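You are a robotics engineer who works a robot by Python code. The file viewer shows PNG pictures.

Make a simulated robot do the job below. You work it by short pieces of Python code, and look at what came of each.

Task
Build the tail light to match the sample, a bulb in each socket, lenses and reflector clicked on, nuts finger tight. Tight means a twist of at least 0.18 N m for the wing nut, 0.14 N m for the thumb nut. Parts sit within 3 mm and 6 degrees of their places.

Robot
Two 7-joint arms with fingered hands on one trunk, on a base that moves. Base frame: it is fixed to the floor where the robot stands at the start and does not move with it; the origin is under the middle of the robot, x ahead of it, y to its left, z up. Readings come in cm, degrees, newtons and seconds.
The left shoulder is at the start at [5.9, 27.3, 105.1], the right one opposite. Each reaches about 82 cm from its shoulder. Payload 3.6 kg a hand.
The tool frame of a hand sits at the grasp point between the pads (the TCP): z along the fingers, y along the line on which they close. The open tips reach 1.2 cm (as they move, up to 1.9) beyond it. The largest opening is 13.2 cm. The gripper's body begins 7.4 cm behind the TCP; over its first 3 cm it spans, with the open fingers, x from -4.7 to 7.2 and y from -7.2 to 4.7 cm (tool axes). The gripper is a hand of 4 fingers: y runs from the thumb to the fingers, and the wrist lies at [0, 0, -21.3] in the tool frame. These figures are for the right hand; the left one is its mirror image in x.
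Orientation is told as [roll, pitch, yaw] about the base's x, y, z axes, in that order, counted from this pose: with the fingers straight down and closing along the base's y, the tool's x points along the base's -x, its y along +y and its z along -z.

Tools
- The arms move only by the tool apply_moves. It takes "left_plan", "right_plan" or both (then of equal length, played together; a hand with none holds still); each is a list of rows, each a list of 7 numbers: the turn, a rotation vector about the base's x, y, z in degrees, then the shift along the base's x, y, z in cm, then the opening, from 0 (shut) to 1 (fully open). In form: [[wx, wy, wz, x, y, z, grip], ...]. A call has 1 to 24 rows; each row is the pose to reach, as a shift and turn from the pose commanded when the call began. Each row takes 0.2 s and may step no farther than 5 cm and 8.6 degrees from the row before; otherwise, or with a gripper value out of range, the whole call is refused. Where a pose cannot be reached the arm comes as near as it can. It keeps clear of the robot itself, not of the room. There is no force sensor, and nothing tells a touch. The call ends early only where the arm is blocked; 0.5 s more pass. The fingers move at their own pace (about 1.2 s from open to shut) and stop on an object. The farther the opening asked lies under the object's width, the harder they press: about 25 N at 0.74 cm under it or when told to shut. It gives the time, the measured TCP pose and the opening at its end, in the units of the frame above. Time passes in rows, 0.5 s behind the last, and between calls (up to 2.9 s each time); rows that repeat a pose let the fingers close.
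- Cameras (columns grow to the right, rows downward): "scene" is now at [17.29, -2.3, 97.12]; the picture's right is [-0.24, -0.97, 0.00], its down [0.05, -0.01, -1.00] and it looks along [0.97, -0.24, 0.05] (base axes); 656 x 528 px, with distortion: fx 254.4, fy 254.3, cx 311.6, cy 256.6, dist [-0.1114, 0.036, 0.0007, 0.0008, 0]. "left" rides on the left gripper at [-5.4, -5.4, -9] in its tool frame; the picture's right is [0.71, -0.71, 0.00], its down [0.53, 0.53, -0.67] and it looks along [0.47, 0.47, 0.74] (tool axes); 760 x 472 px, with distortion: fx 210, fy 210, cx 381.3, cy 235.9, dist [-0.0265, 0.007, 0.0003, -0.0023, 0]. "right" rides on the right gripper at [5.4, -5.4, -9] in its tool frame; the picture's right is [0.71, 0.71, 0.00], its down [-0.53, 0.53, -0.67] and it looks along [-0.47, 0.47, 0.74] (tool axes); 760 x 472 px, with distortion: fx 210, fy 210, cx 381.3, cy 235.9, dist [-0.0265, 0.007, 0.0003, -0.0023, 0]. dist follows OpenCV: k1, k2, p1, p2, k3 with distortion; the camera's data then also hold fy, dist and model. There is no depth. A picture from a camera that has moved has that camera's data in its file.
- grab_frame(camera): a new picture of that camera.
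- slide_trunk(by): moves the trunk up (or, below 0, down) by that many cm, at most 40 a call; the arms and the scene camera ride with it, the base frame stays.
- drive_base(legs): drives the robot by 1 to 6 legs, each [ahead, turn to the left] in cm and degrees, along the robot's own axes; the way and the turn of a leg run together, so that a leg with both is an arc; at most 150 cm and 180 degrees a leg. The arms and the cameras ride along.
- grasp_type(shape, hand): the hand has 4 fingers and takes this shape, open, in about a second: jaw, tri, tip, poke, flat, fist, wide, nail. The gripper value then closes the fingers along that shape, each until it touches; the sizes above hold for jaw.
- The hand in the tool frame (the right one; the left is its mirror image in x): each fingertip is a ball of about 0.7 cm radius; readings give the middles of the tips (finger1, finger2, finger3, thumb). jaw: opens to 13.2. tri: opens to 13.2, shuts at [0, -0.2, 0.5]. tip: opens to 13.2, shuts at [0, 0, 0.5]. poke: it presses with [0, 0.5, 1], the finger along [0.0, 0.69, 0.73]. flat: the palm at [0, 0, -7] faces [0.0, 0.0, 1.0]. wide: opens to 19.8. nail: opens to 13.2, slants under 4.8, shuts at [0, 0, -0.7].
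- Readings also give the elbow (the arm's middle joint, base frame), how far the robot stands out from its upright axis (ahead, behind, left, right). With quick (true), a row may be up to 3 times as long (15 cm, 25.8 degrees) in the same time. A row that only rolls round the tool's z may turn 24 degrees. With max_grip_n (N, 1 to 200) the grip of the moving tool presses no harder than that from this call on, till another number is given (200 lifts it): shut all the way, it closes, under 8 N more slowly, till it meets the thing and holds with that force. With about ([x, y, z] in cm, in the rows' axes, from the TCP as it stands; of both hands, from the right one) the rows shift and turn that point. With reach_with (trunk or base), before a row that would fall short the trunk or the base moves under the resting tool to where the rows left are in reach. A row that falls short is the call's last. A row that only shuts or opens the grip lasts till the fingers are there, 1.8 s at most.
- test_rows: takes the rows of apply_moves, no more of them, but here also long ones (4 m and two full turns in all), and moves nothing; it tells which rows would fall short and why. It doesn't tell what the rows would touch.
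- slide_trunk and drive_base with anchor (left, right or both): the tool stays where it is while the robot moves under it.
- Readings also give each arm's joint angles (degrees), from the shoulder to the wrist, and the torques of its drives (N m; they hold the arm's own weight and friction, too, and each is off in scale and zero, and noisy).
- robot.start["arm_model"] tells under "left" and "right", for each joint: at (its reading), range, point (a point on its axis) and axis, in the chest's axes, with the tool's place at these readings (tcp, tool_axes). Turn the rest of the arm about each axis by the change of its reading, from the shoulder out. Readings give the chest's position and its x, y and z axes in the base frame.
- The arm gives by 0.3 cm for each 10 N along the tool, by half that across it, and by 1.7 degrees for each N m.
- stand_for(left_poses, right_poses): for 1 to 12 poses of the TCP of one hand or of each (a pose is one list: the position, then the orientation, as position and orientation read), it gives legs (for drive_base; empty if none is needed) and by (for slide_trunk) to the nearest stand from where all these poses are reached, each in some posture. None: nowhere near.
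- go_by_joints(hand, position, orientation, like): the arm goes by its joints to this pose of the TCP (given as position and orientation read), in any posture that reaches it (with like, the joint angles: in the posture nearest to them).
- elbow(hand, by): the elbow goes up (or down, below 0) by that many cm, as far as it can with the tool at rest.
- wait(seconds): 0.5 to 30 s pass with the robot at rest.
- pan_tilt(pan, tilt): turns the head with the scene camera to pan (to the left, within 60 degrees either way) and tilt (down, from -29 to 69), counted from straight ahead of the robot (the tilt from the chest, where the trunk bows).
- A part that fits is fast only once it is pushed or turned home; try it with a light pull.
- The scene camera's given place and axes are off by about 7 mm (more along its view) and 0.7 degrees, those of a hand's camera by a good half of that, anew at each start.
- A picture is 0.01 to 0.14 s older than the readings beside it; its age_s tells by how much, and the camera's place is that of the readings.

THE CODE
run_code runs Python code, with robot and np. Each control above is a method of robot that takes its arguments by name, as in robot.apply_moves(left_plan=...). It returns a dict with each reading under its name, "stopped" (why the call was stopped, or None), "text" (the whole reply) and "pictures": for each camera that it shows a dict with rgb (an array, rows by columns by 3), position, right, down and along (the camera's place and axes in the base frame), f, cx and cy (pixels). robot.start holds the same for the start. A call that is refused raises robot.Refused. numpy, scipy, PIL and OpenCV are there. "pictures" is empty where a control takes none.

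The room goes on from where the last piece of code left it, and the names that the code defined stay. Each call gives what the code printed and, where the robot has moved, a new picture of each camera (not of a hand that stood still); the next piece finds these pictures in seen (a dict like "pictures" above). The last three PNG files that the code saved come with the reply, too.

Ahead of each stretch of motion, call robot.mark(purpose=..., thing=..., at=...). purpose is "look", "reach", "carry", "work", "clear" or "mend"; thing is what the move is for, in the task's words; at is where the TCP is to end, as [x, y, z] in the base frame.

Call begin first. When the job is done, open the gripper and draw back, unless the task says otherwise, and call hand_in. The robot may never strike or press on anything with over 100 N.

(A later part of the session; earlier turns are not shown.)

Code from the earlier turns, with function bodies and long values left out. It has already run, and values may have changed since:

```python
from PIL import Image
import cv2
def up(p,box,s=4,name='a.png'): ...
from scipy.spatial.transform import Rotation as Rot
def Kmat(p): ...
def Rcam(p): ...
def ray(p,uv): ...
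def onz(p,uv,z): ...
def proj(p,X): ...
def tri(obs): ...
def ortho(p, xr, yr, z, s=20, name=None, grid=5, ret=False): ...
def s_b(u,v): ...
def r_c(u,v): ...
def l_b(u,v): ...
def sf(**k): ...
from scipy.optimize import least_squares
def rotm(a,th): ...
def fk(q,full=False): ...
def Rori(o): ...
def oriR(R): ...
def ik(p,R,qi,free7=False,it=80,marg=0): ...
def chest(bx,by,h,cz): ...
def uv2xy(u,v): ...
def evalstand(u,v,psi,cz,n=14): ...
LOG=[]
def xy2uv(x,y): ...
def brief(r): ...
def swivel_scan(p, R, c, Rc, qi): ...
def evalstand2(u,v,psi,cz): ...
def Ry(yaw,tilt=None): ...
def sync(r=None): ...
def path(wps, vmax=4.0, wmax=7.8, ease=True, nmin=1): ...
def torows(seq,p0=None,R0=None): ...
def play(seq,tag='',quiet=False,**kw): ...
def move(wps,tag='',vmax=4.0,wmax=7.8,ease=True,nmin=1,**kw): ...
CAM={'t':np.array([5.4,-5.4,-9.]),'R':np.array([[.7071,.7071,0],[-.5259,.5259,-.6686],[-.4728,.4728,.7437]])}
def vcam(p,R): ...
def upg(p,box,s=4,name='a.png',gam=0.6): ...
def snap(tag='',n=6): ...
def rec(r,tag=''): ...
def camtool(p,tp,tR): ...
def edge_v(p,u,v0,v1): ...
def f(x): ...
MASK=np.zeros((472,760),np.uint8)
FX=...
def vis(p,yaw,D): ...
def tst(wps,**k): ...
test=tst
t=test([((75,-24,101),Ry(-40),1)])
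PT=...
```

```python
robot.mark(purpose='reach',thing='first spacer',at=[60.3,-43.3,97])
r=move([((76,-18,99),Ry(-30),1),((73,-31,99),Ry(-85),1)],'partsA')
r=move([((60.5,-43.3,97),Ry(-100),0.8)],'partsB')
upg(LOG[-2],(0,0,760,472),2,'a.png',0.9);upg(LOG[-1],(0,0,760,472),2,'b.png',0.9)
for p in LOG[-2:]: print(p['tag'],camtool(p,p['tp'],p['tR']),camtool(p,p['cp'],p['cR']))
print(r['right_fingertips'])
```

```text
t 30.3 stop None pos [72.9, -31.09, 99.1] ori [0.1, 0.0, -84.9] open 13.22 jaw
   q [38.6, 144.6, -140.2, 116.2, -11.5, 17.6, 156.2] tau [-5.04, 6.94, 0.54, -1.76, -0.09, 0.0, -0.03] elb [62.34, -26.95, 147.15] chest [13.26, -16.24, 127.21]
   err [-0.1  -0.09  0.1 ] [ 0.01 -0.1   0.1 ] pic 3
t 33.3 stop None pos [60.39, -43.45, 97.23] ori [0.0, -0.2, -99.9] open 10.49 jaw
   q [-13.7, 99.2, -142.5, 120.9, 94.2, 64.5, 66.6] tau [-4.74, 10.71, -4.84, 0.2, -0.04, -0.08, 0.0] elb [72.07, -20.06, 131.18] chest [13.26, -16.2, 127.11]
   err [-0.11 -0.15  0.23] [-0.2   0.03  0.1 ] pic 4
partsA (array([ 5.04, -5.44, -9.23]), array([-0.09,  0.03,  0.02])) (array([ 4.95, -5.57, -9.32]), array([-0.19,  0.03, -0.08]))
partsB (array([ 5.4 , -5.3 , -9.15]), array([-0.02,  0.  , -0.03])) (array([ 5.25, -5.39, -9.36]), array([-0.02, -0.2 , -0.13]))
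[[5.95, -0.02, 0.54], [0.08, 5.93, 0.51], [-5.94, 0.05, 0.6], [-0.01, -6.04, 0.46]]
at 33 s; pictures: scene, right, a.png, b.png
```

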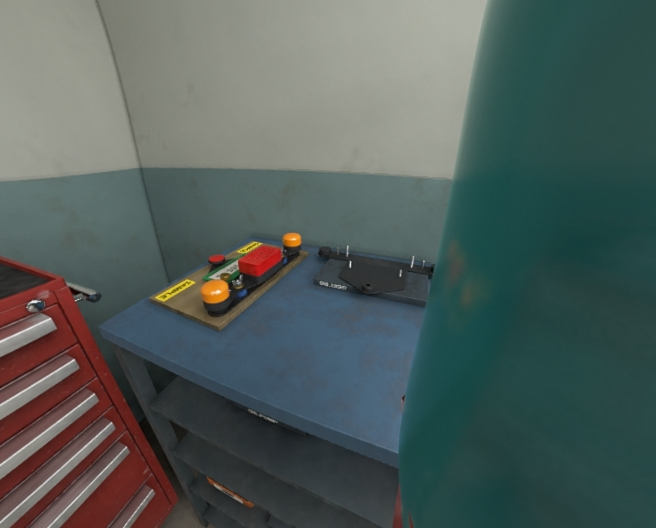

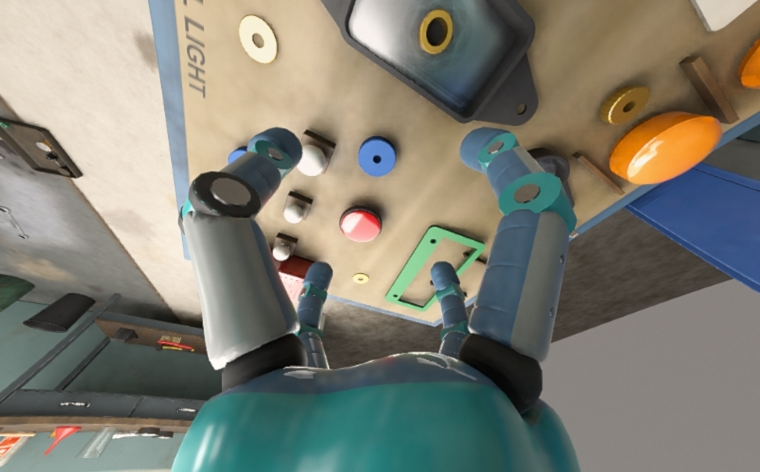

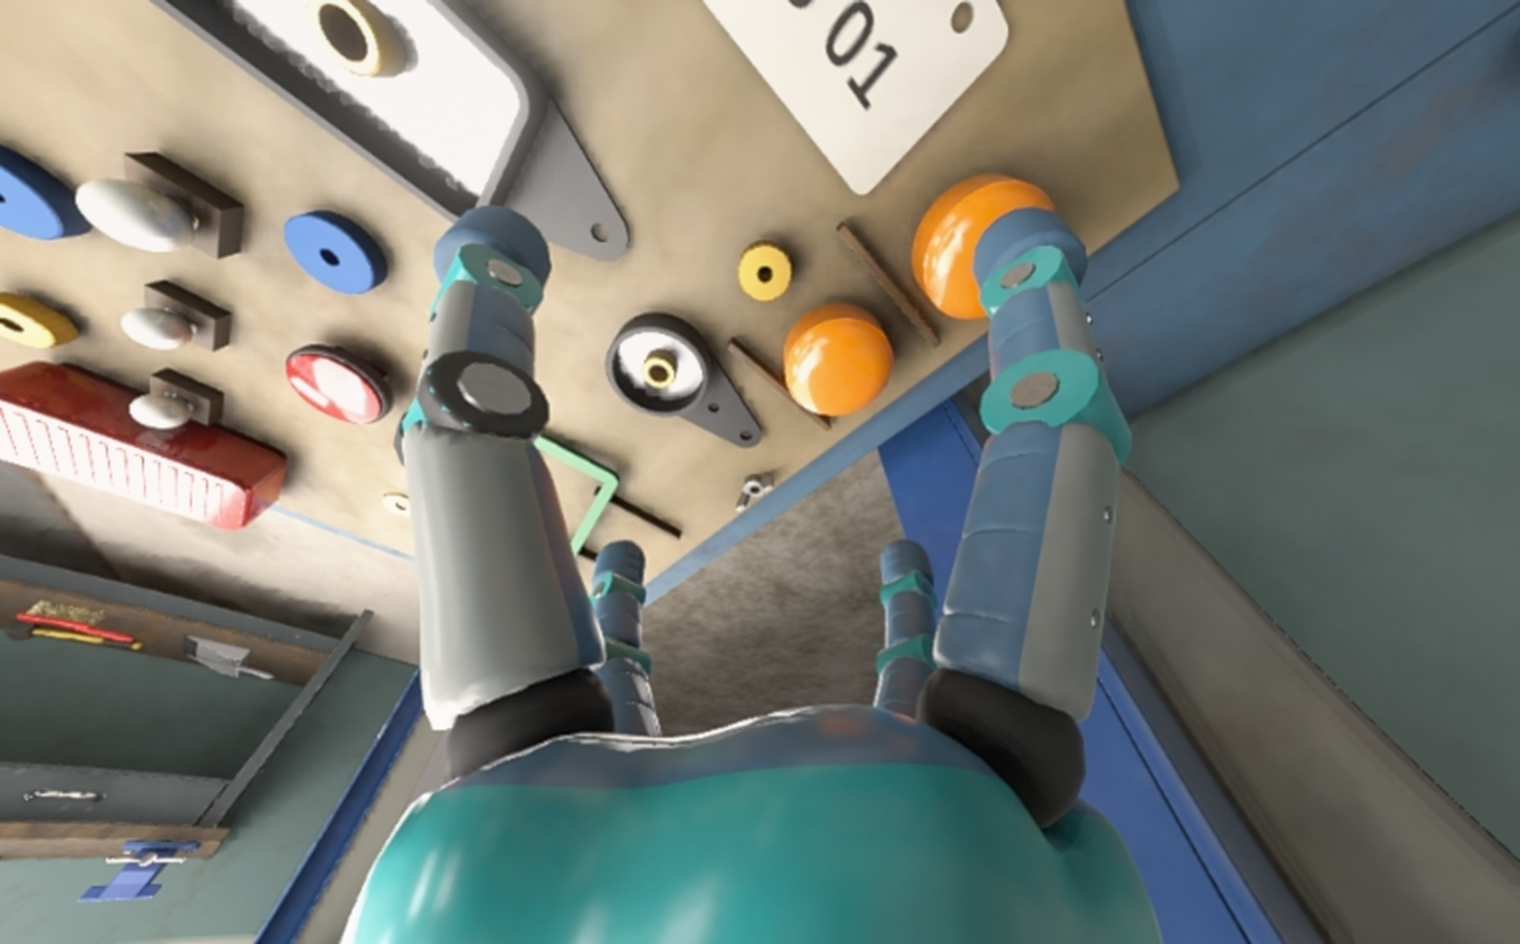

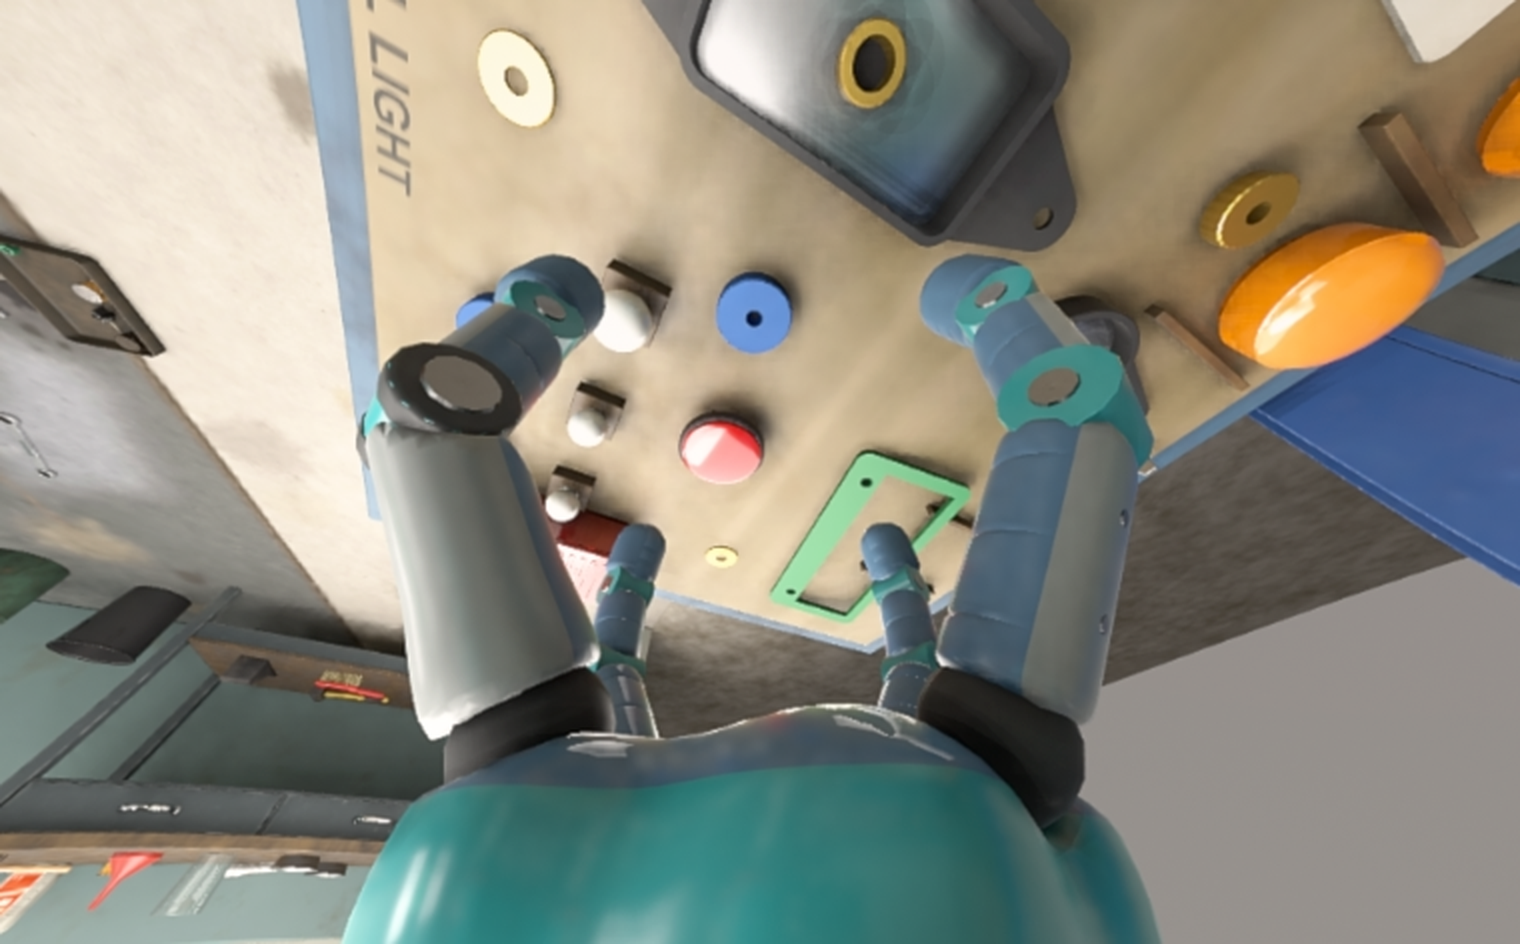

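```python
CAL={'t':CAM['t'].copy(),'R':CAM['R'].copy()}
def posed(pic,p=None,R=None):
    c={k:pic[k] for k in('f','fy','cx','cy','dist','rgb')}
    p=pic.get('ep',pic['cp']) if p is None else p;R=pic.get('eR',pic['cR']) if R is None else R
    c['position']=p+R@CAL['t'];M=CAL['R']@R.T;c['right'],c['down'],c['along']=M;return c
ortho(LOG[3],(48,86),(-62,-16),88.1,28,'a.png')
ortho(LOG[4],(44,84),(-66,-20),88.1,28,'b.png')
```

```text
at 33 s; pictures: a.png, b.png
```

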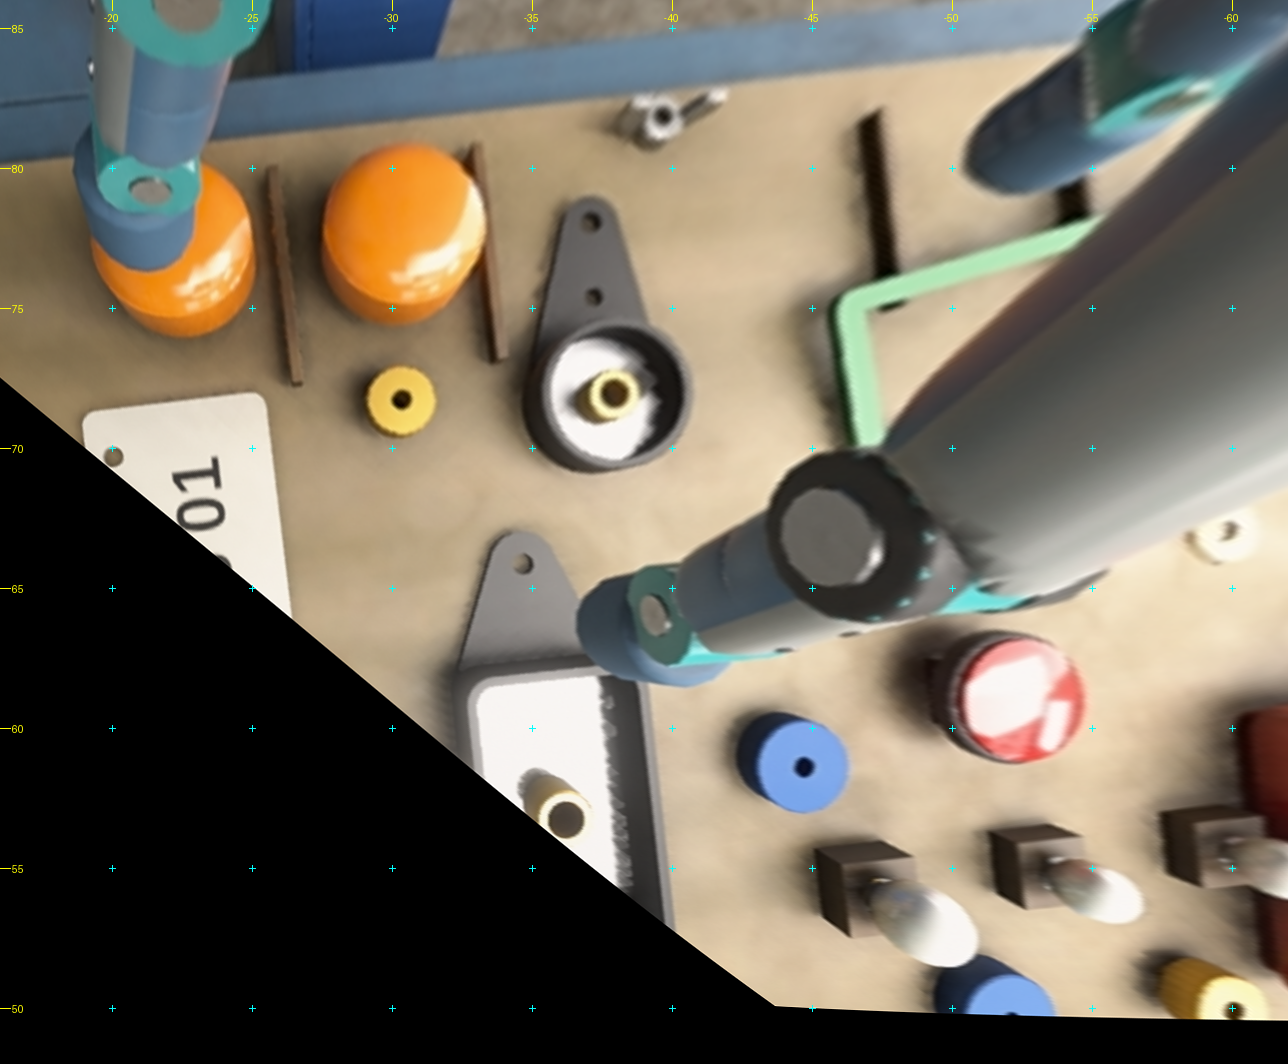

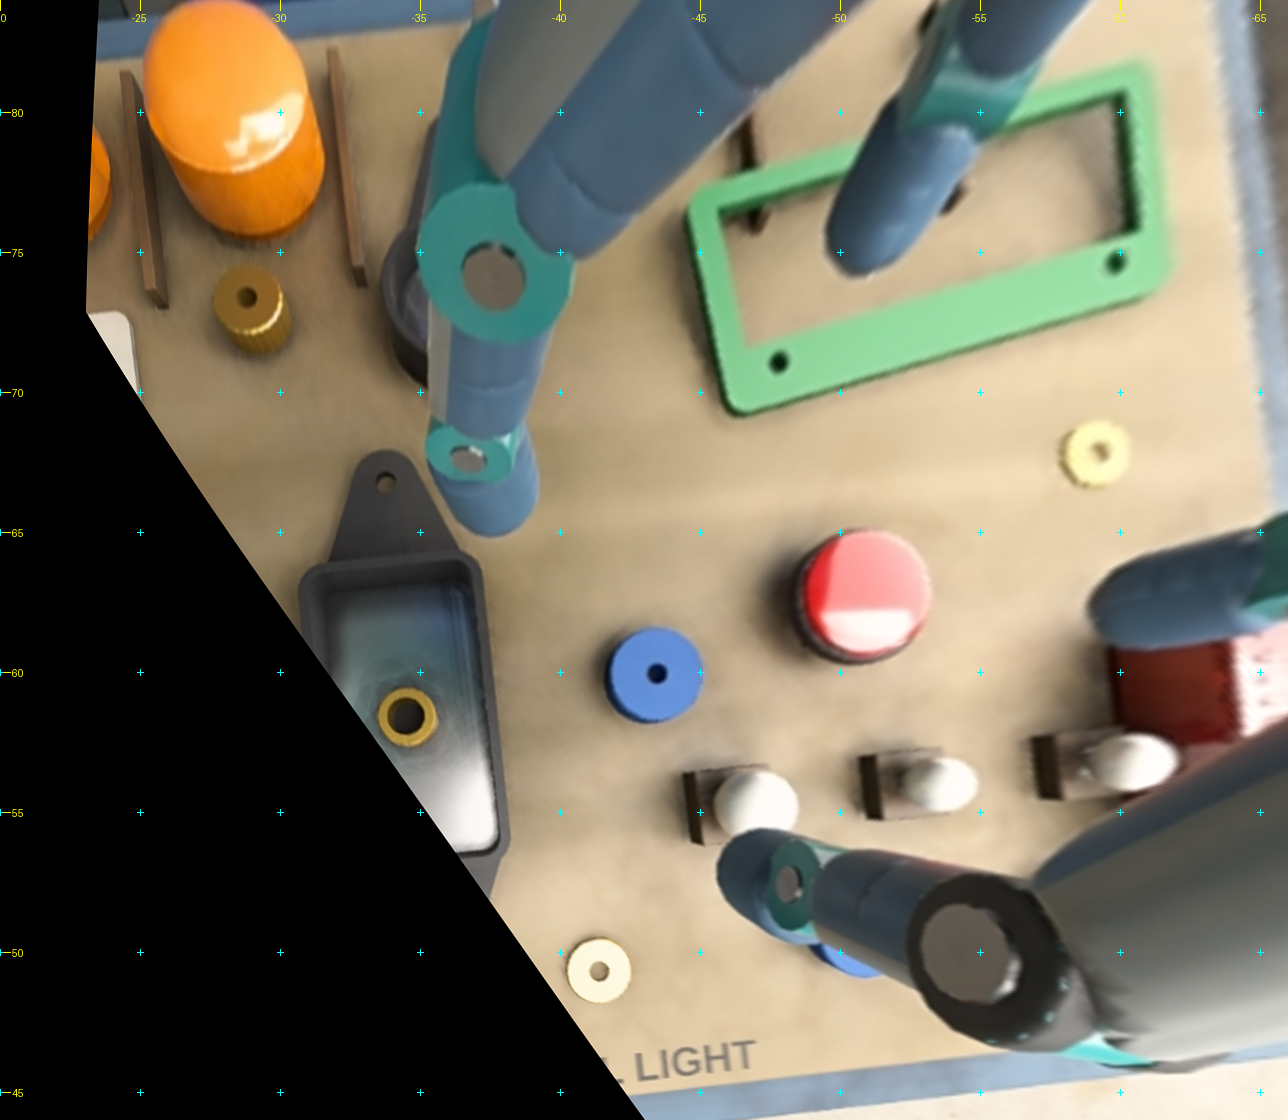

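```python
from scipy.ndimage import map_coordinates,gaussian_filter1d
def sample(c,X):
    uv=proj(c,X.reshape(-1,3));im=c['rgb'].astype(float)
    return np.stack([map_coordinates(im[...,k],[uv[:,1],uv[:,0]],order=3,mode='nearest') for k in range(3)],-1).reshape(X.shape[:-1]+(3,))
def fitcircle(c,xy,r,z,win=0.2,arcs=None,fixr=False,n=72,pol=0,iters=3,ax=None):
    x,y=xy
    ang=np.linspace(0,360,n,endpoint=False)
    if arcs is not None: ang=np.array([a for a in ang if any(((a-a0)%360)<=(a1-a0) for a0,a1 in arcs)])
    th=np.radians(ang)
    for it in range(iters):
        w=win if it==0 else win*0.6
        rr=np.linspace(max(0.02,r-w),r+w,41)
        X=np.stack([x+np.outer(np.cos(th),rr),y+np.outer(np.sin(th),rr),np.full((len(th),len(rr)),z)],-1)
        S=sample(c,X);D=gaussian_filter1d(S,1.5,axis=1,order=1,mode='nearest')
        G=np.linalg.norm(D,axis=2) if pol==0 else pol*D.sum(2)
        i=G[:,2:-2].argmax(1)+2;k=np.arange(len(th))
        a,b,cc=G[k,i-1],G[k,i],G[k,i+1];den=a-2*b+cc;off=np.where(den<-1e-9,0.5*(a-cc)/np.where(den<-1e-9,den,-1),0).clip(-1,1)
        re=rr[i]+off*(rr[1]-rr[0]);E=np.c_[x+re*np.cos(th),y+re*np.sin(th)]
        wt=np.sqrt(np.clip(b/np.median(b),0,1))
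        f=(lambda q:wt*(np.hypot(E[:,0]-q[0],E[:,1]-q[1])-r)) if fixr else (lambda q:wt*(np.hypot(E[:,0]-q[0],E[:,1]-q[1])-q[2]))
        s=least_squares(f,[x,y] if fixr else [x,y,r],loss='cauchy',f_scale=0.015)
        x,y=s.x[:2]
        if not fixr: r=s.x[2]
    return {'c':np.array([x,y,z]),'r':r,'mad':np.median(np.abs(s.fun)),'uv':proj(c,[x,y,z]),'E':E}
def showfits(items,name='a.png',size=260,half=None,gam=0.8):
    tiles=[]
    for c,fts in items:
        fts=fts if isinstance(fts,list) else [fts];f=fts[0]
        h=half or max(0.9,max(g['r'] for g in fts)*1.5);s=size/(2*h);x,y,z=f['c']
        im=ortho(c,(x-h,x+h),(y-h,y+h),z,s,ret=True);im=cv2.resize((255*(im/255.)**gam).astype(np.uint8),(size,size))
        for g in fts:
            for a in np.radians(np.arange(0,360,15)):
                q=onz(c,proj(c,g['c']+g['r']*np.array([np.cos(a),np.sin(a),0])),z)
                cv2.circle(im,(int(round((y+h-q[1])*s)),int(round((x+h-q[0])*s))),1,(255,0,255),-1)
        tiles.append(im)
    W=5
    while len(tiles)%W and len(tiles)>W: tiles.append(np.zeros_like(tiles[0]))
    Image.fromarray(np.vstack([np.hstack(tiles[i:i+W]) for i in range(0,len(tiles),W)])).save(name)
OBS={}  # name -> {pic index: uv}
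def addobs(name,i,uv): OBS.setdefault(name,{})[i]=np.array(uv,float)
it=[]
for i,lst in {3:[('sp1',(58.6,-44.7),.35),('th1',(71.75,-30.35),.35),('earF',(65.9,-34.65),.35),('sockH',(56.75,-36.2),.62),('plateB',(69.7,-20.05),.33),('indBs',(78.1,-37.1),.35),('indBp',(75.4,-37.2),.3),('sockB',(71.95,-37.95),.5),('wing2',(81.85,-39.65),.35),('w2',(67.05,-59.9),.35)],
  4:[('sp1',(59.97,-43.45),.35),('th1',(73.4,-28.8),.35),('earF',(66.8,-33.75),.35),('sockH',(58.45,-34.5),.62),('w1',(49.35,-41.4),.33),('w2',(67.85,-59.25),.35),('frA',(71.1,-47.8),.35),('frB',(74.65,-59.8),.35)]}.items():
    for nm,xy,r0 in lst:
        f=fitcircle(LOG[i],xy,r0,88.1,0.15,pol=1);it.append((LOG[i],f));addobs(nm,i,f['uv']);print(i,nm,f['c'],round(f['r'],3),round(f['mad'],3))
showfits(it)
for nm,o in OBS.items():
    if len(o)>1: print(nm,tri([(posed(LOG[i]),uv) for i,uv in o.items()]),tri([(LOG[i],uv) for i,uv in o.items()]))
```

```text
3 sp1 [ 58.61 -44.71  88.1 ] 0.351 0.008
3 th1 [ 71.74 -30.33  88.1 ] 0.35 0.006
3 earF [ 65.87 -34.66  88.1 ] 0.368 0.005
3 sockH [ 56.73 -36.2   88.1 ] 0.654 0.005
3 plateB [ 69.69 -20.04  88.1 ] 0.355 0.004
3 indBs [ 78.06 -37.08  88.1 ] 0.357 0.007
3 indBp [ 75.4  -37.19  88.1 ] 0.302 0.009
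3 sockB [ 71.96 -37.94  88.1 ] 0.51 0.006
3 wing2 [ 81.87 -39.67  88.1 ] 0.321 0.006
3 w2 [ 67.07 -59.85  88.1 ] 0.324 0.029
4 sp1 [ 59.96 -43.46  88.1 ] 0.352 0.003
4 th1 [ 73.39 -28.79  88.1 ] 0.37 0.004
4 earF [ 66.77 -33.77  88.1 ] 0.388 0.008
4 sockH [ 58.44 -34.48  88.1 ] 0.671 0.005
4 w1 [ 49.32 -41.39  88.1 ] 0.352 0.004
4 w2 [ 67.83 -59.23  88.1 ] 0.357 0.009
4 frA [ 71.05 -47.8   88.1 ] 0.337 0.013
4 frB [ 74.64 -59.84  88.1 ] 0.319 0.015
sp1 (array([ 59.5 , -42.52,  89.8 ]), [array([0.1, 0.5]), array([-0.1, -0.5])]) (array([ 59.51, -42.73,  90.28]), [array([-0.1, -0.3]), array([0. , 0.3])])
th1 (array([ 71.37, -29.55,  89.88]), [array([-0.1,  0.9]), array([ 0.4, -1.2])]) (array([ 71.18, -29.88,  90.44]), [array([ 0. , -0.2]), array([-0.1,  0.3])])
earF (array([ 66.03, -33.78,  88.99]), [array([0. , 0.8]), array([ 0.1, -0.9])]) (array([ 65.94, -34.06,  89.56]), [array([-0. , -0.3]), array([-0.1,  0.4])])
sockH (array([ 58.1 , -34.61,  90.29]), [array([0.7, 1.6]), array([ 0. , -1.7])]) (array([ 58.1 , -34.89,  90.82]), [array([-0.2, -0.4]), array([-0. ,  0.4])])
w2 (array([ 67.09, -57.69,  88.83]), [array([ 0.1, -0.2]), array([-0. ,  0.2])]) (array([ 67.06, -57.78,  89.33]), [array([ 0.1, -0.2]), array([-0. ,  0.2])])
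at 33 s; pictures: a.png
```

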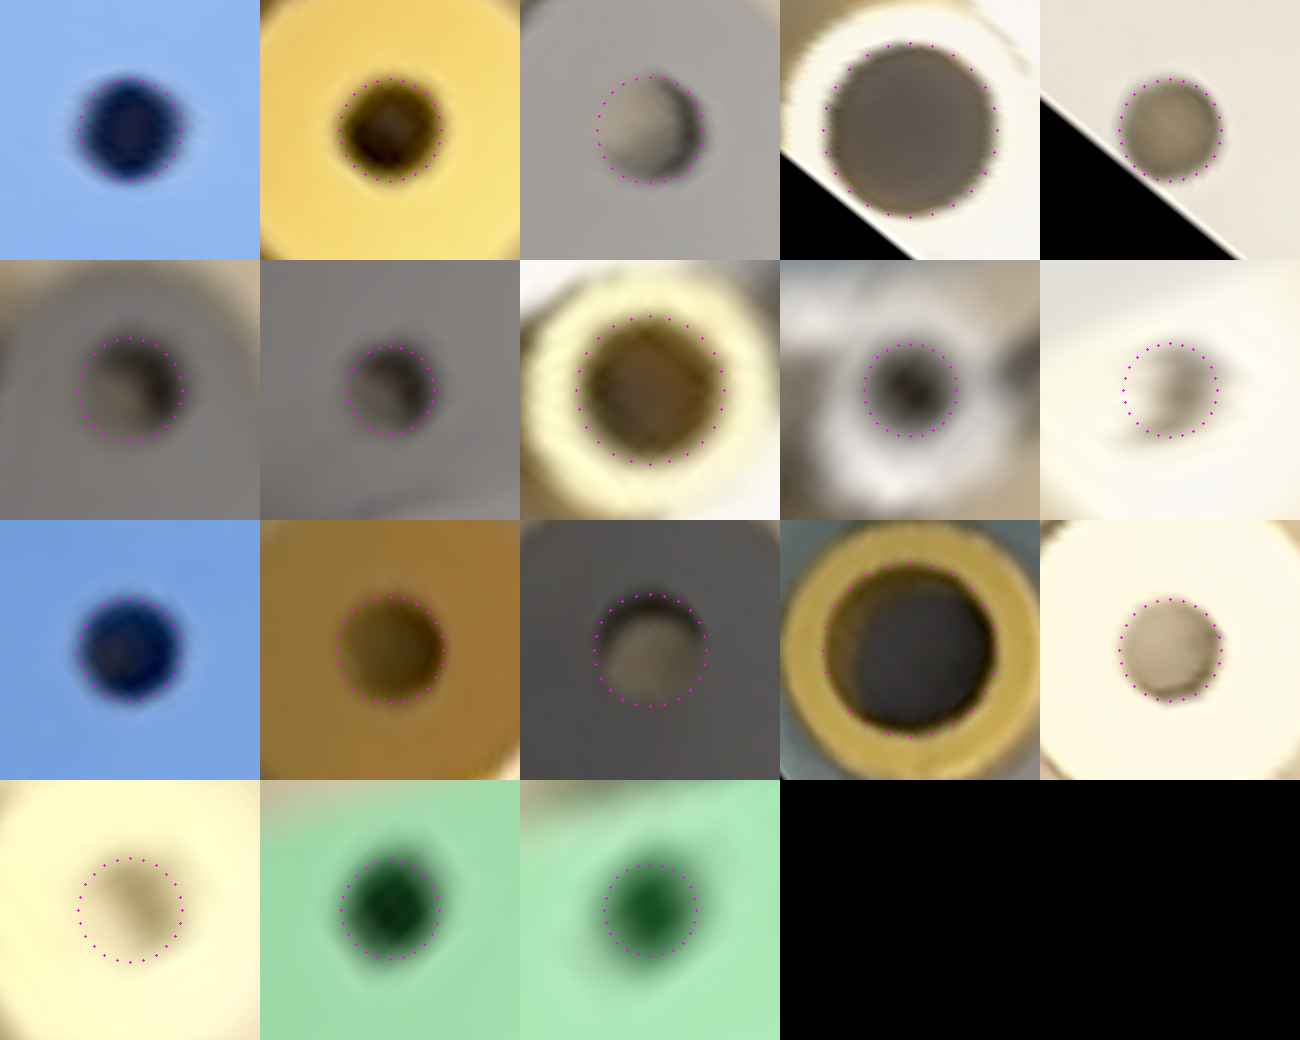

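```python
def crops(items,name='a.png',s=8,gam=0.8,W=3):
    tiles=[]
    for p,(u,v),h in items:
        im=p['rgb'];u=int(round(u));v=int(round(v))
        im=cv2.copyMakeBorder(im,h,h,h,h,cv2.BORDER_CONSTANT)[v:v+2*h,u:u+2*h]
        im=(255*(im/255.)**gam).astype(np.uint8);sz=440
        im=cv2.resize(im,(sz,sz),interpolation=cv2.INTER_CUBIC)
        k=sz/(2*h);st=5 if h<=25 else 10 if h<=60 else 20
        for a in range(int(np.ceil((u-h)/st))*st,u+h,st):
            x=int((a-(u-h)+.5)*k);cv2.line(im,(x,0),(x,6),(255,255,0),1)
            if a%(2*st)==0: cv2.putText(im,str(a),(x-12,18),0,0.38,(255,255,0),1)
        for a in range(int(np.ceil((v-h)/st))*st,v+h,st):
            y=int((a-(v-h)+.5)*k);cv2.line(im,(0,y),(6,y),(255,255,0),1)
            if a%(2*st)==0: cv2.putText(im,str(a),(8,y+4),0,0.38,(255,255,0),1)
        tiles.append(im)
    while len(tiles)%W and len(tiles)>W: tiles.append(np.zeros_like(tiles[0]))
    Image.fromarray(np.vstack([np.hstack(tiles[i:i+W]) for i in range(0,len(tiles),W)])).save(name)
crops([(LOG[1],(336,218),25),(LOG[1],(393,179),20),(LOG[1],(514,82),30),(LOG[2],(312,198),28),(LOG[2],(386,204),20),(LOG[2],(402,290),30)],'a.png')
crops([(LOG[3],(80,103),50),(LOG[3],(88,160),35),(LOG[3],(170,190),35),(LOG[3],(378,245),20),(LOG[3],(335,185),45),(LOG[4],(275,150),40)],'b.png')
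```

```text
at 33 s; pictures: a.png, b.png
```

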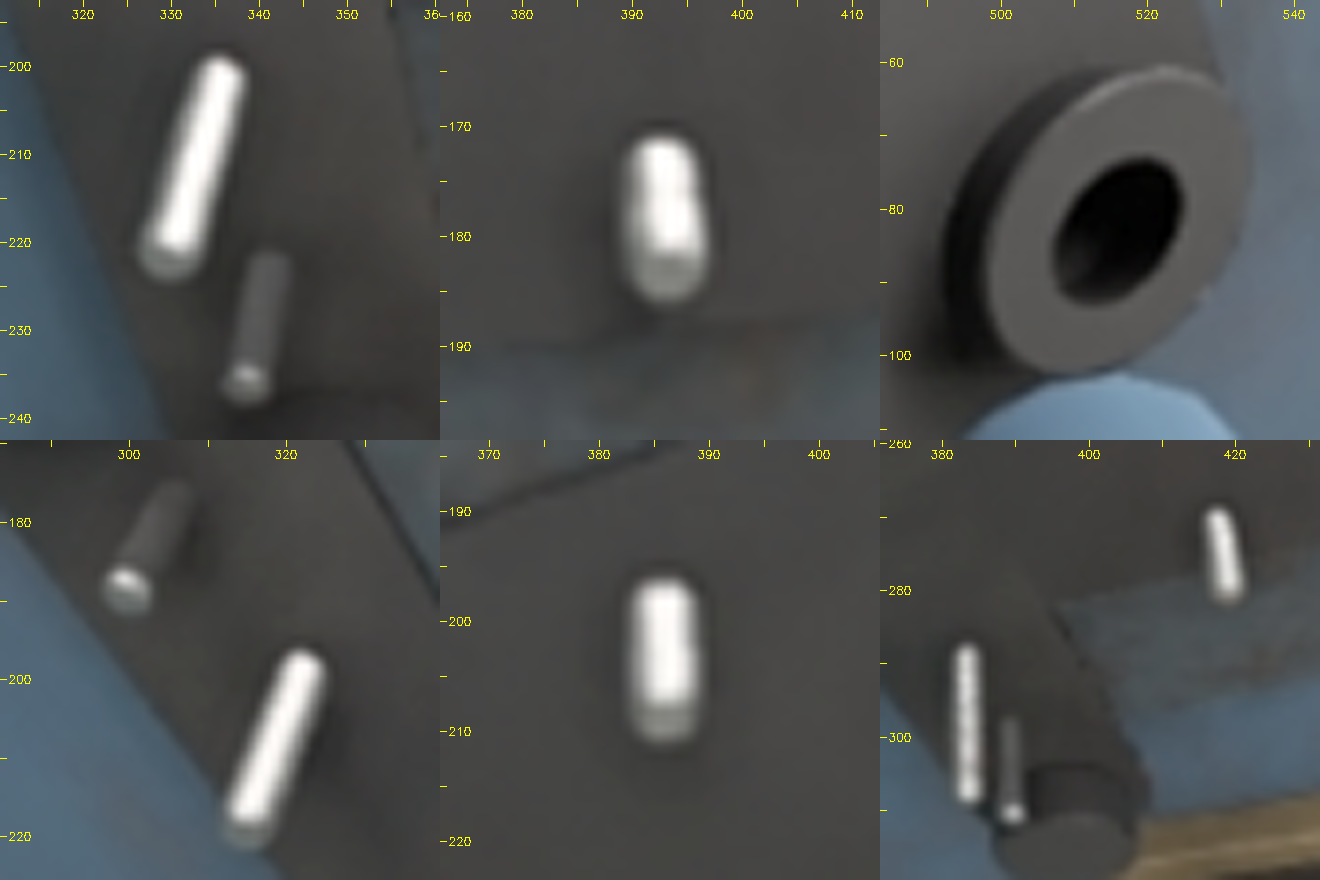

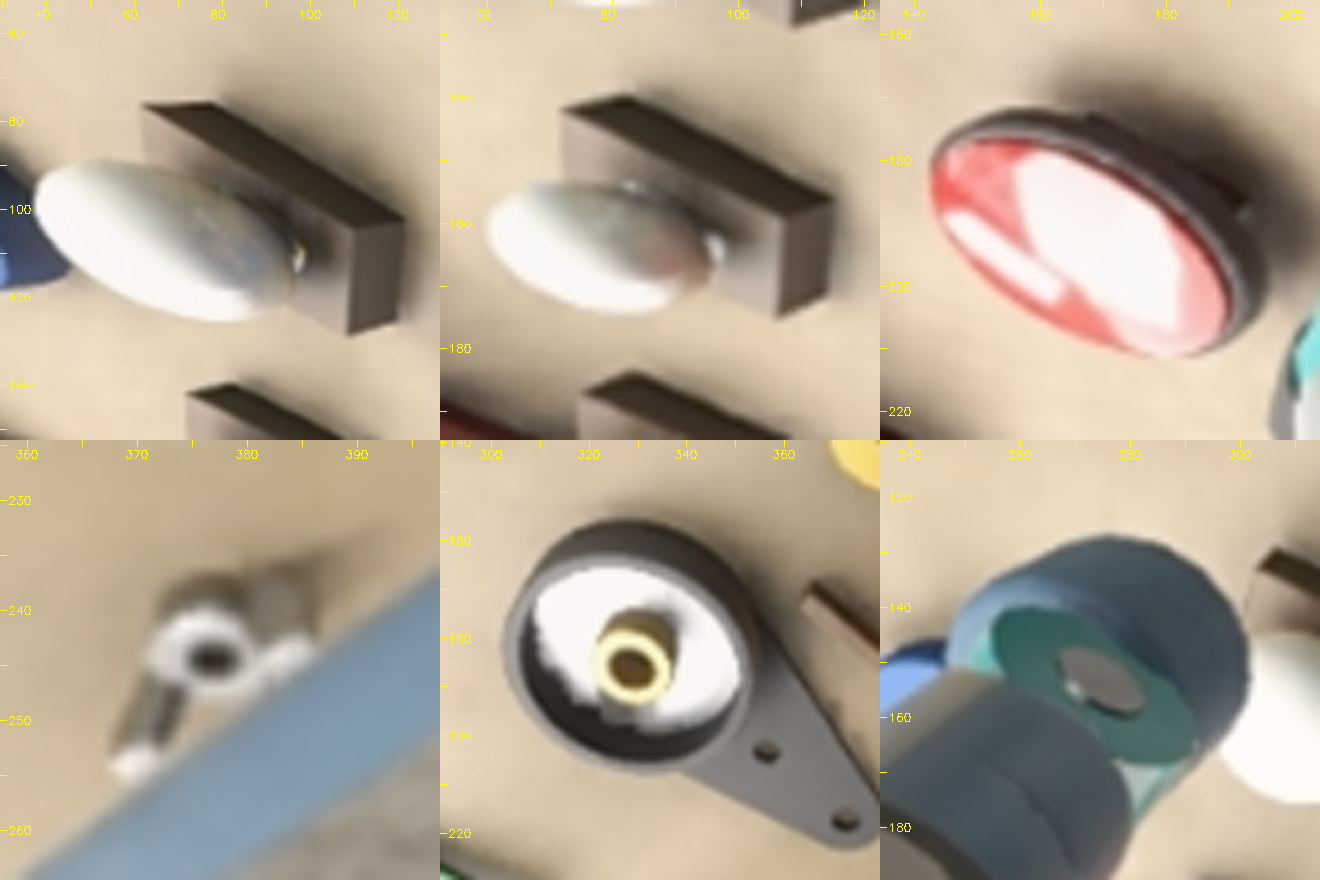

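```python
def handmask(pic):
    m=cv2.dilate(MASK,np.ones((9,9),np.uint8)).copy()
    if pic['r']['right_opening']<12.5 or pic['r']['right_shape']!='jaw':
        op=pic['r']['right_opening']
        cv2.fillPoly(m,[np.array([(165,230),(200,160),(260,115),(330,125),(381,185),(430,125),(500,115),(560,160),(595,230),(560,380),(200,380)])],1) if op<9 else cv2.fillPoly(m,[np.array([(170,230),(200,165),(255,120),(310,125),(310,180),(275,230),(340,255),(330,380),(200,380)]),np.array([(590,230),(560,165),(505,120),(452,125),(452,180),(487,230),(422,255),(432,380),(560,380)])],1)
    return m
def orthog(pic,xr,yr,z,s):
    c=posed(pic);im=ortho(c,xr,yr,z,s,ret=True)
    c2=dict(c);c2['rgb']=np.dstack([(1-pic.get('mask',handmask(pic)))*255]*3).astype(np.uint8)
    ok=ortho(c2,xr,yr,z,s,ret=True)[...,0]>250
    g=im.astype(np.float32)
    g=np.log(g+20)
    g=g-cv2.GaussianBlur(g,(0,0),s*0.7);g=cv2.GaussianBlur(g,(0,0),s*0.07)
    return c,g,ok
def matchplane(i,j,xr,yr,z,s=12,half=1.1,search=1.0,thr=0.8,step=1.5,maxd=34):
    ci,gi,oi=orthog(LOG[i],xr,yr,z,s);cj,gj,oj=orthog(LOG[j],xr,yr,z,s)
    h=int(half*s);sr=int(search*s);out=[]
    for a in range(h+sr,gi.shape[0]-h-sr,int(step*s)):
        for b in range(h+sr,gi.shape[1]-h-sr,int(step*s)):
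            if not oi[a-h-4:a+h+5,b-h-4:b+h+5].all() or not oj[a-h-4:a+h+5,b-h-4:b+h+5].all(): continue
            X=np.array([xr[1]-a/s,yr[1]-b/s,z])
            if max(np.linalg.norm(X-ci['position']),np.linalg.norm(X-cj['position']))>maxd: continue
            T=gi[a-h:a+h+1,b-h:b+h+1];W=gj[a-h-sr:a+h+sr+1,b-h-sr:b+h+sr+1]
            m=cv2.matchTemplate(W,T,cv2.TM_CCOEFF_NORMED);y,x=np.unravel_index(m.argmax(),m.shape)
            if m[y,x]<thr or min(x,y)<1 or max(x,y)>2*sr-1: continue
            H=np.array([[m[y-1,x]+m[y+1,x]-2*m[y,x],(m[y+1,x+1]+m[y-1,x-1]-m[y+1,x-1]-m[y-1,x+1])/4],[0,m[y,x-1]+m[y,x+1]-2*m[y,x]]]);H[1,0]=H[0,1]
            ev=np.linalg.eigvalsh(-H)
            if ev[0]<0.004 or ev[1]/ev[0]>5: continue
            d=-np.linalg.solve(H,[(m[y+1,x]-m[y-1,x])/2,(m[y,x+1]-m[y,x-1])/2])
            Xj=X-np.array([y-sr+d[0],x-sr+d[1],0])/s
            out.append((i,j,proj(ci,X),proj(cj,Xj),X,Xj-X,m[y,x]))
    return out
for (i,j,xr,yr,z) in [(0,1,(40,66),(-15,25),88.3),(0,2,(40,66),(-15,25),88.3),(1,2,(40,66),(-15,25),88.3),(1,2,(82,91),(-15,25),88.3),(2,3,(55,90),(-20,-5),88.3),(3,4,(44,84),(-64,-20),88.8)]:
    M=matchplane(i,j,xr,yr,z,thr=0.7)
    print(i,j,len(M))
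    for m in M[:40:3]: print('   ',m[4],m[5],round(float(m[6]),2))
```

```text
0 1 7
    [57.92  7.92 88.3 ] [ 0.24 -0.6   0.  ] 0.76
    [53.42 15.42 88.3 ] [ 0.21 -0.61  0.  ] 0.78
    [48.92 13.92 88.3 ] [ 0.15 -0.56  0.  ] 0.71
0 2 0
1 2 5
    [54.92  6.42 88.3 ] [ 0.14 -0.32  0.  ] 0.89
    [51.92  9.42 88.3 ] [ 0.11 -0.45  0.  ] 0.77
1 2 1
    [85.92  6.42 88.3 ] [-0.4   0.23  0.  ] 0.75
2 3 4
    [ 87.92 -10.08  88.3 ] [-0.36 -0.26  0.  ] 0.91
    [ 84.92 -11.58  88.3 ] [-0.41 -0.2   0.  ] 0.72
3 4 15
    [ 80.42 -32.58  88.8 ] [-0.03  0.14  0.  ] 0.8
    [ 60.92 -49.08  88.8 ] [0.52 0.47 0.  ] 0.82
    [ 59.42 -43.08  88.8 ] [0.65 0.46 0.  ] 0.91
    [ 57.92 -43.08  88.8 ] [0.67 0.48 0.  ] 0.81
    [ 56.42 -41.58  88.8 ] [ 0.07 -0.02  0.  ] 0.95
at 33 s; pictures: none, as the robot has not moved
```

```python
ortho(posed(LOG[1]),(62,86),(2,32),89.8,45,'a.png',grid=2)
ortho(posed(LOG[2]),(62,86),(-10,26),89.8,40,'b.png',grid=2)
```

```text
at 33 s; pictures: a.png, b.png
```

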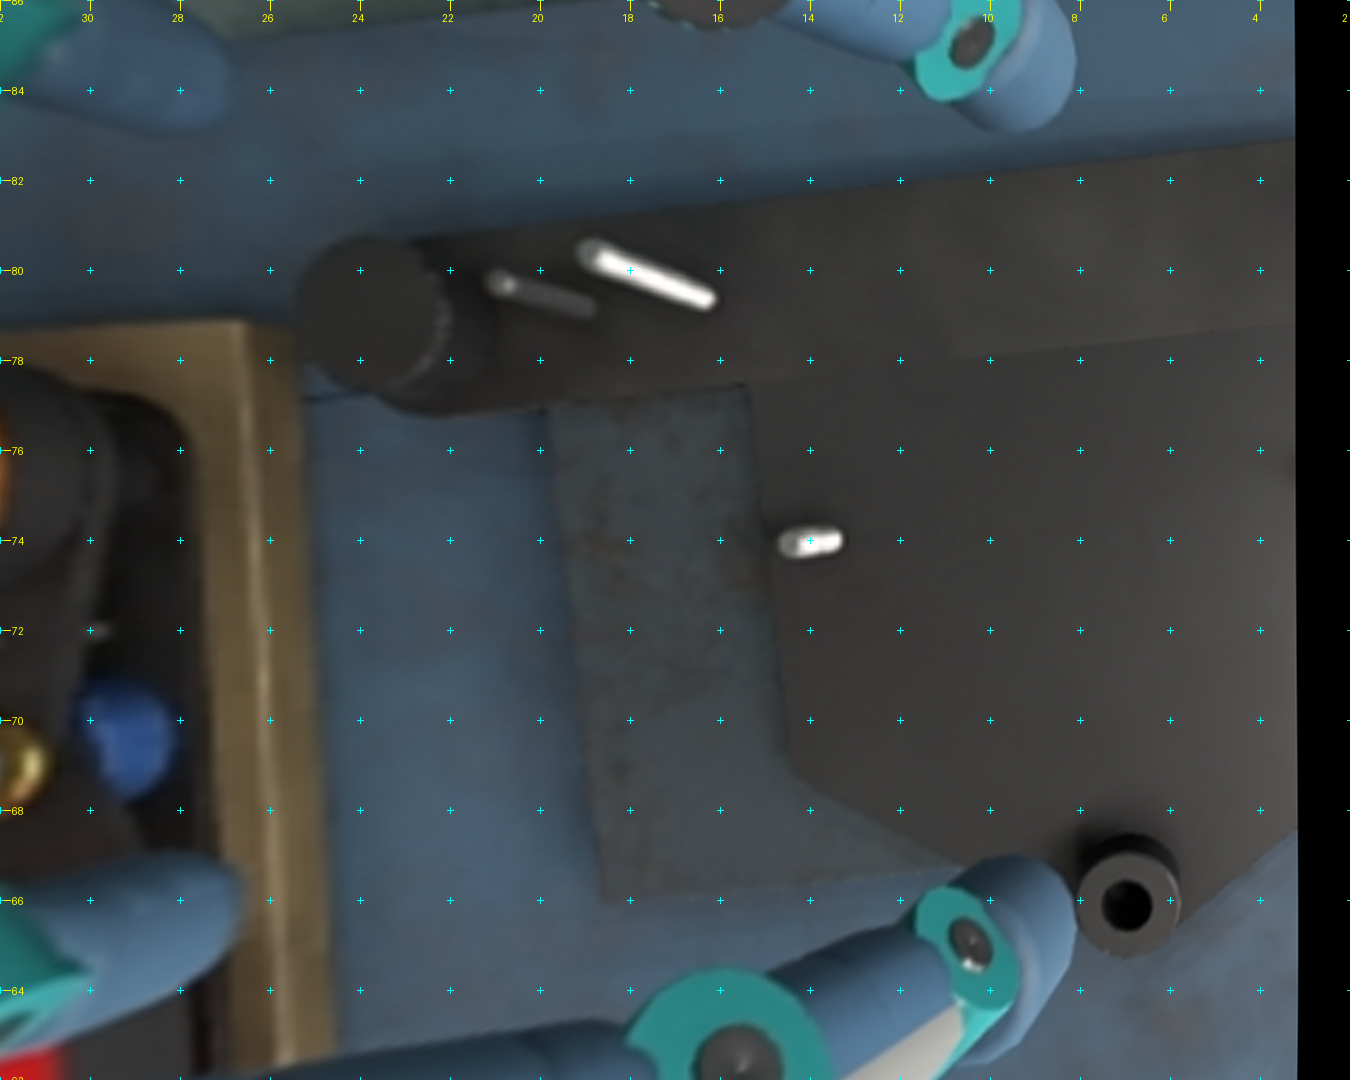

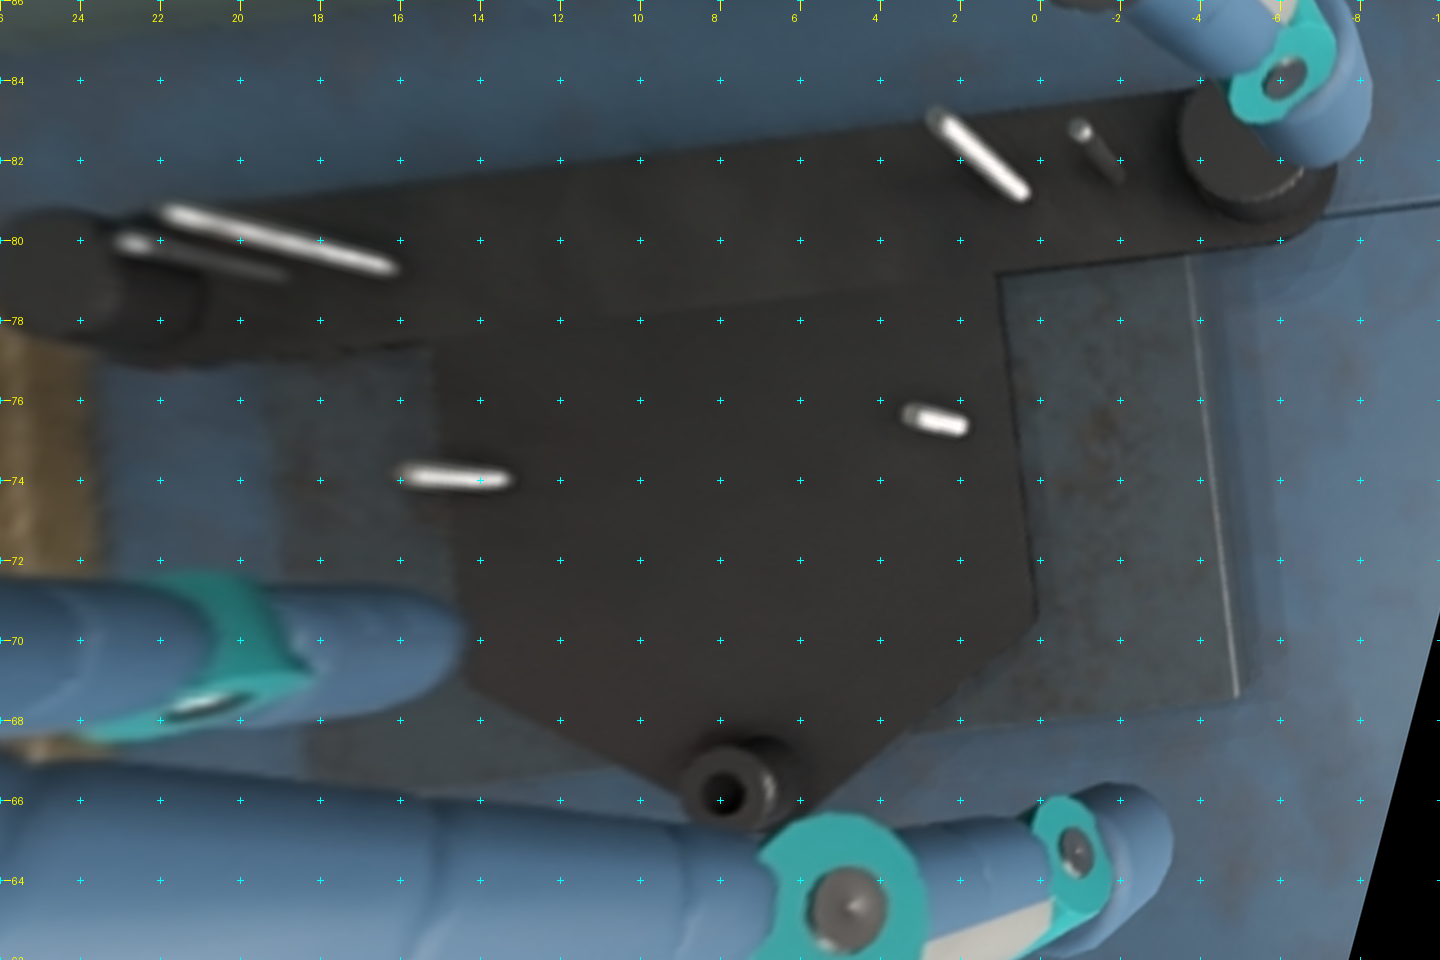

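```python
for i,xy in {1:(65.9,6.95),2:(66.15,7.9)}.items():
    c=posed(LOG[i]);f=fitcircle(c,xy,.55,89.8,.2,pol=1);print(f['c'],f['r'],f['mad']);addobs('boss',i,f['uv'])
addobs('studL',1,(329.8,221.2));addobs('shL',1,(393.1,182.9));addobs('pinL',1,(338.6,236.0))
addobs('studL',2,(383.5,308.2));addobs('shL',2,(419.0,280.5));addobs('pinL',2,(389.5,310.6))
addobs('studR',2,(315.1,218.8));addobs('pinR',2,(299.7,188.9));addobs('shR',2,(386.0,208.2))
TEX=[]
for (i,j,xr,yr,z,pl) in [(0,1,(40,66),(-15,25),88.3,'table'),(1,2,(40,66),(-15,25),88.3,'table'),(1,2,(82,91),(-15,25),88.3,'table'),(2,3,(55,90),(-20,-5),88.3,'table')]:
    TEX+=[m+(pl,) for m in matchplane(i,j,xr,yr,z,thr=0.65,step=1.0)]
print(len(TEX))
def BA(obs=None,tex=None,sp=0.06,sr=0.12,verbose=True,wobs=0.3):
    obs={k:o for k,o in (obs or OBS).items() if len(o)>1};tex=TEX if tex is None else tex
    ims=sorted({i for o in obs.values() for i in o}|{m[0] for m in tex}|{m[1] for m in tex});names=list(obs)
    X0=np.array([tri([(posed(LOG[i]),uv) for i,uv in obs[n].items()])[0] for n in names])
    nrm=lambda pic,uv:cv2.undistortPointsIter(np.array(uv,float).reshape(1,1,2),Kmat(pic),np.array(pic['dist']),None,None,(3,100,1e-10)).ravel()
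    oi=np.array([ims.index(i) for n in names for i in obs[n]]);op=np.array([k for k,n in enumerate(names) for i in obs[n]]);on=np.array([nrm(LOG[i],uv) for n in names for i,uv in obs[n].items()])
    ti=np.array([ims.index(m[0]) for m in tex],int);tj=np.array([ims.index(m[1]) for m in tex],int)
    ni=np.array([np.r_[nrm(LOG[m[0]],m[2]),1] for m in tex]).reshape(-1,3);nj=np.array([np.r_[nrm(LOG[m[1]],m[3]),1] for m in tex]).reshape(-1,3)
    CP=np.array([LOG[i]['cp'] for i in ims]);CR=np.array([LOG[i]['cR'] for i in ims]);N=len(ims)
    def unpack(x):
        t=CAM['t']+x[:3];Rc=CAM['R']@Rot.from_rotvec(x[3:6],degrees=True).as_matrix();d=x[7:7+6*N].reshape(N,6)
        P=CP+d[:,:3];R=Rot.from_rotvec(d[:,3:],degrees=True).as_matrix()@CR
        return t,Rc,P,R,d,x[7+6*N:].reshape(-1,3)
    def f(x):
        t,Rc,P,R,d,X=unpack(x);C=P+R@t;M=Rc@R.transpose(0,2,1)
        c=np.einsum('nij,nj->ni',M[oi],X[op]-C[oi]);e=(c[:,:2]/c[:,2:]-on)*210/wobs
        out=[e.ravel()]
        if len(tex):
            di=np.einsum('nji,nj->ni',M[ti],ni);dj=np.einsum('nji,nj->ni',M[tj],nj)
            A=C[ti]+di*((x[6]-C[ti,2])/di[:,2])[:,None];B=C[tj]+dj*((x[6]-C[tj,2])/dj[:,2])[:,None]
            out.append((A-B)[:,:2].ravel()/0.06)
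        out+=[x[:3]/0.3,x[3:6]/0.35,[(x[6]-88.2)/2],(d[:,:3]/sp).ravel(),(d[:,3:]/sr).ravel()]
        return np.concatenate(out)
    x0=np.r_[np.zeros(6),88.2,np.zeros(6*N),X0.ravel()]
    s=least_squares(f,x0,loss='soft_l1',f_scale=1.5)
    t,Rc,P,R,d,X=unpack(s.x);cov=np.linalg.pinv(s.jac.T@s.jac);sd=np.sqrt(np.diag(cov))
    if verbose:
        print('cam t',t,'+-',sd[:3],'rot',s.x[3:6],'+-',sd[3:6],'table',round(s.x[6],2),'cost',round(s.cost,1),len(s.fun))
        for k,i in enumerate(ims): print(' pic',i,LOG[i]['tag'],d[k],'read',LOG[i]['tp']-CP[k])
        e=s.fun[:2*len(op)].reshape(-1,2)*wobs
        for k,n in enumerate(names): print(' ',n,X[k],len(obs[n]),'max px %.2f'%np.abs(e[op==k]).max())
    return dict(t=t,R=Rc,P=dict(zip(ims,P)),Rs=dict(zip(ims,R)),X=dict(zip(names,X)),zt=s.x[6])
B=BA()
```

```text
[65.88  6.97 89.8 ] 0.561797261492731 0.005374972167965832
[66.16  7.93 89.8 ] 0.5424359240705111 0.007966190492760584
37
cam t [ 5.31 -5.33 -9.01] +- [0.1 0.1 0.3] rot [0.21 0.06 0.15] +- [0.14 0.16 0.21] table 87.87 cost 12.4 147
 pic 0 sample [-0.02 -0.01  0.02 -0.    0.    0.02] read [-0.03 -0.03  0.41]
 pic 1 fixA [ 0.02  0.02 -0.07  0.   -0.05  0.  ] read [0.04 0.05 0.13]
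 pic 2 fixB [-0.01 -0.03  0.03  0.01  0.   -0.07] read [-0.16 -0.12  0.31]
 pic 3 partsA [ 0.05 -0.01 -0.    0.06 -0.05 -0.01] read [-0.1  -0.09  0.1 ]
 pic 4 partsB [-0.03  0.03  0.01 -0.02  0.01  0.07] read [-0.11 -0.15  0.23]
  sp1 [ 59.67 -42.72  89.63] 2 max px 0.01
  th1 [ 71.54 -29.6   89.85] 2 max px 0.11
  earF [ 66.21 -33.86  88.91] 2 max px 0.05
  sockH [ 58.22 -34.73  90.15] 2 max px 0.03
  w2 [ 67.37 -58.    88.7 ] 2 max px 0.09
  boss [66.56  7.01 91.02] 2 max px 0.17
  studL [79.31 16.43 93.01] 2 max px 0.10
  shL [74.03 13.66 91.54] 2 max px 0.04
  pinL [79.05 18.96 92.08] 2 max px 0.02
at 33 s; pictures: none, as the robot has not moved
```

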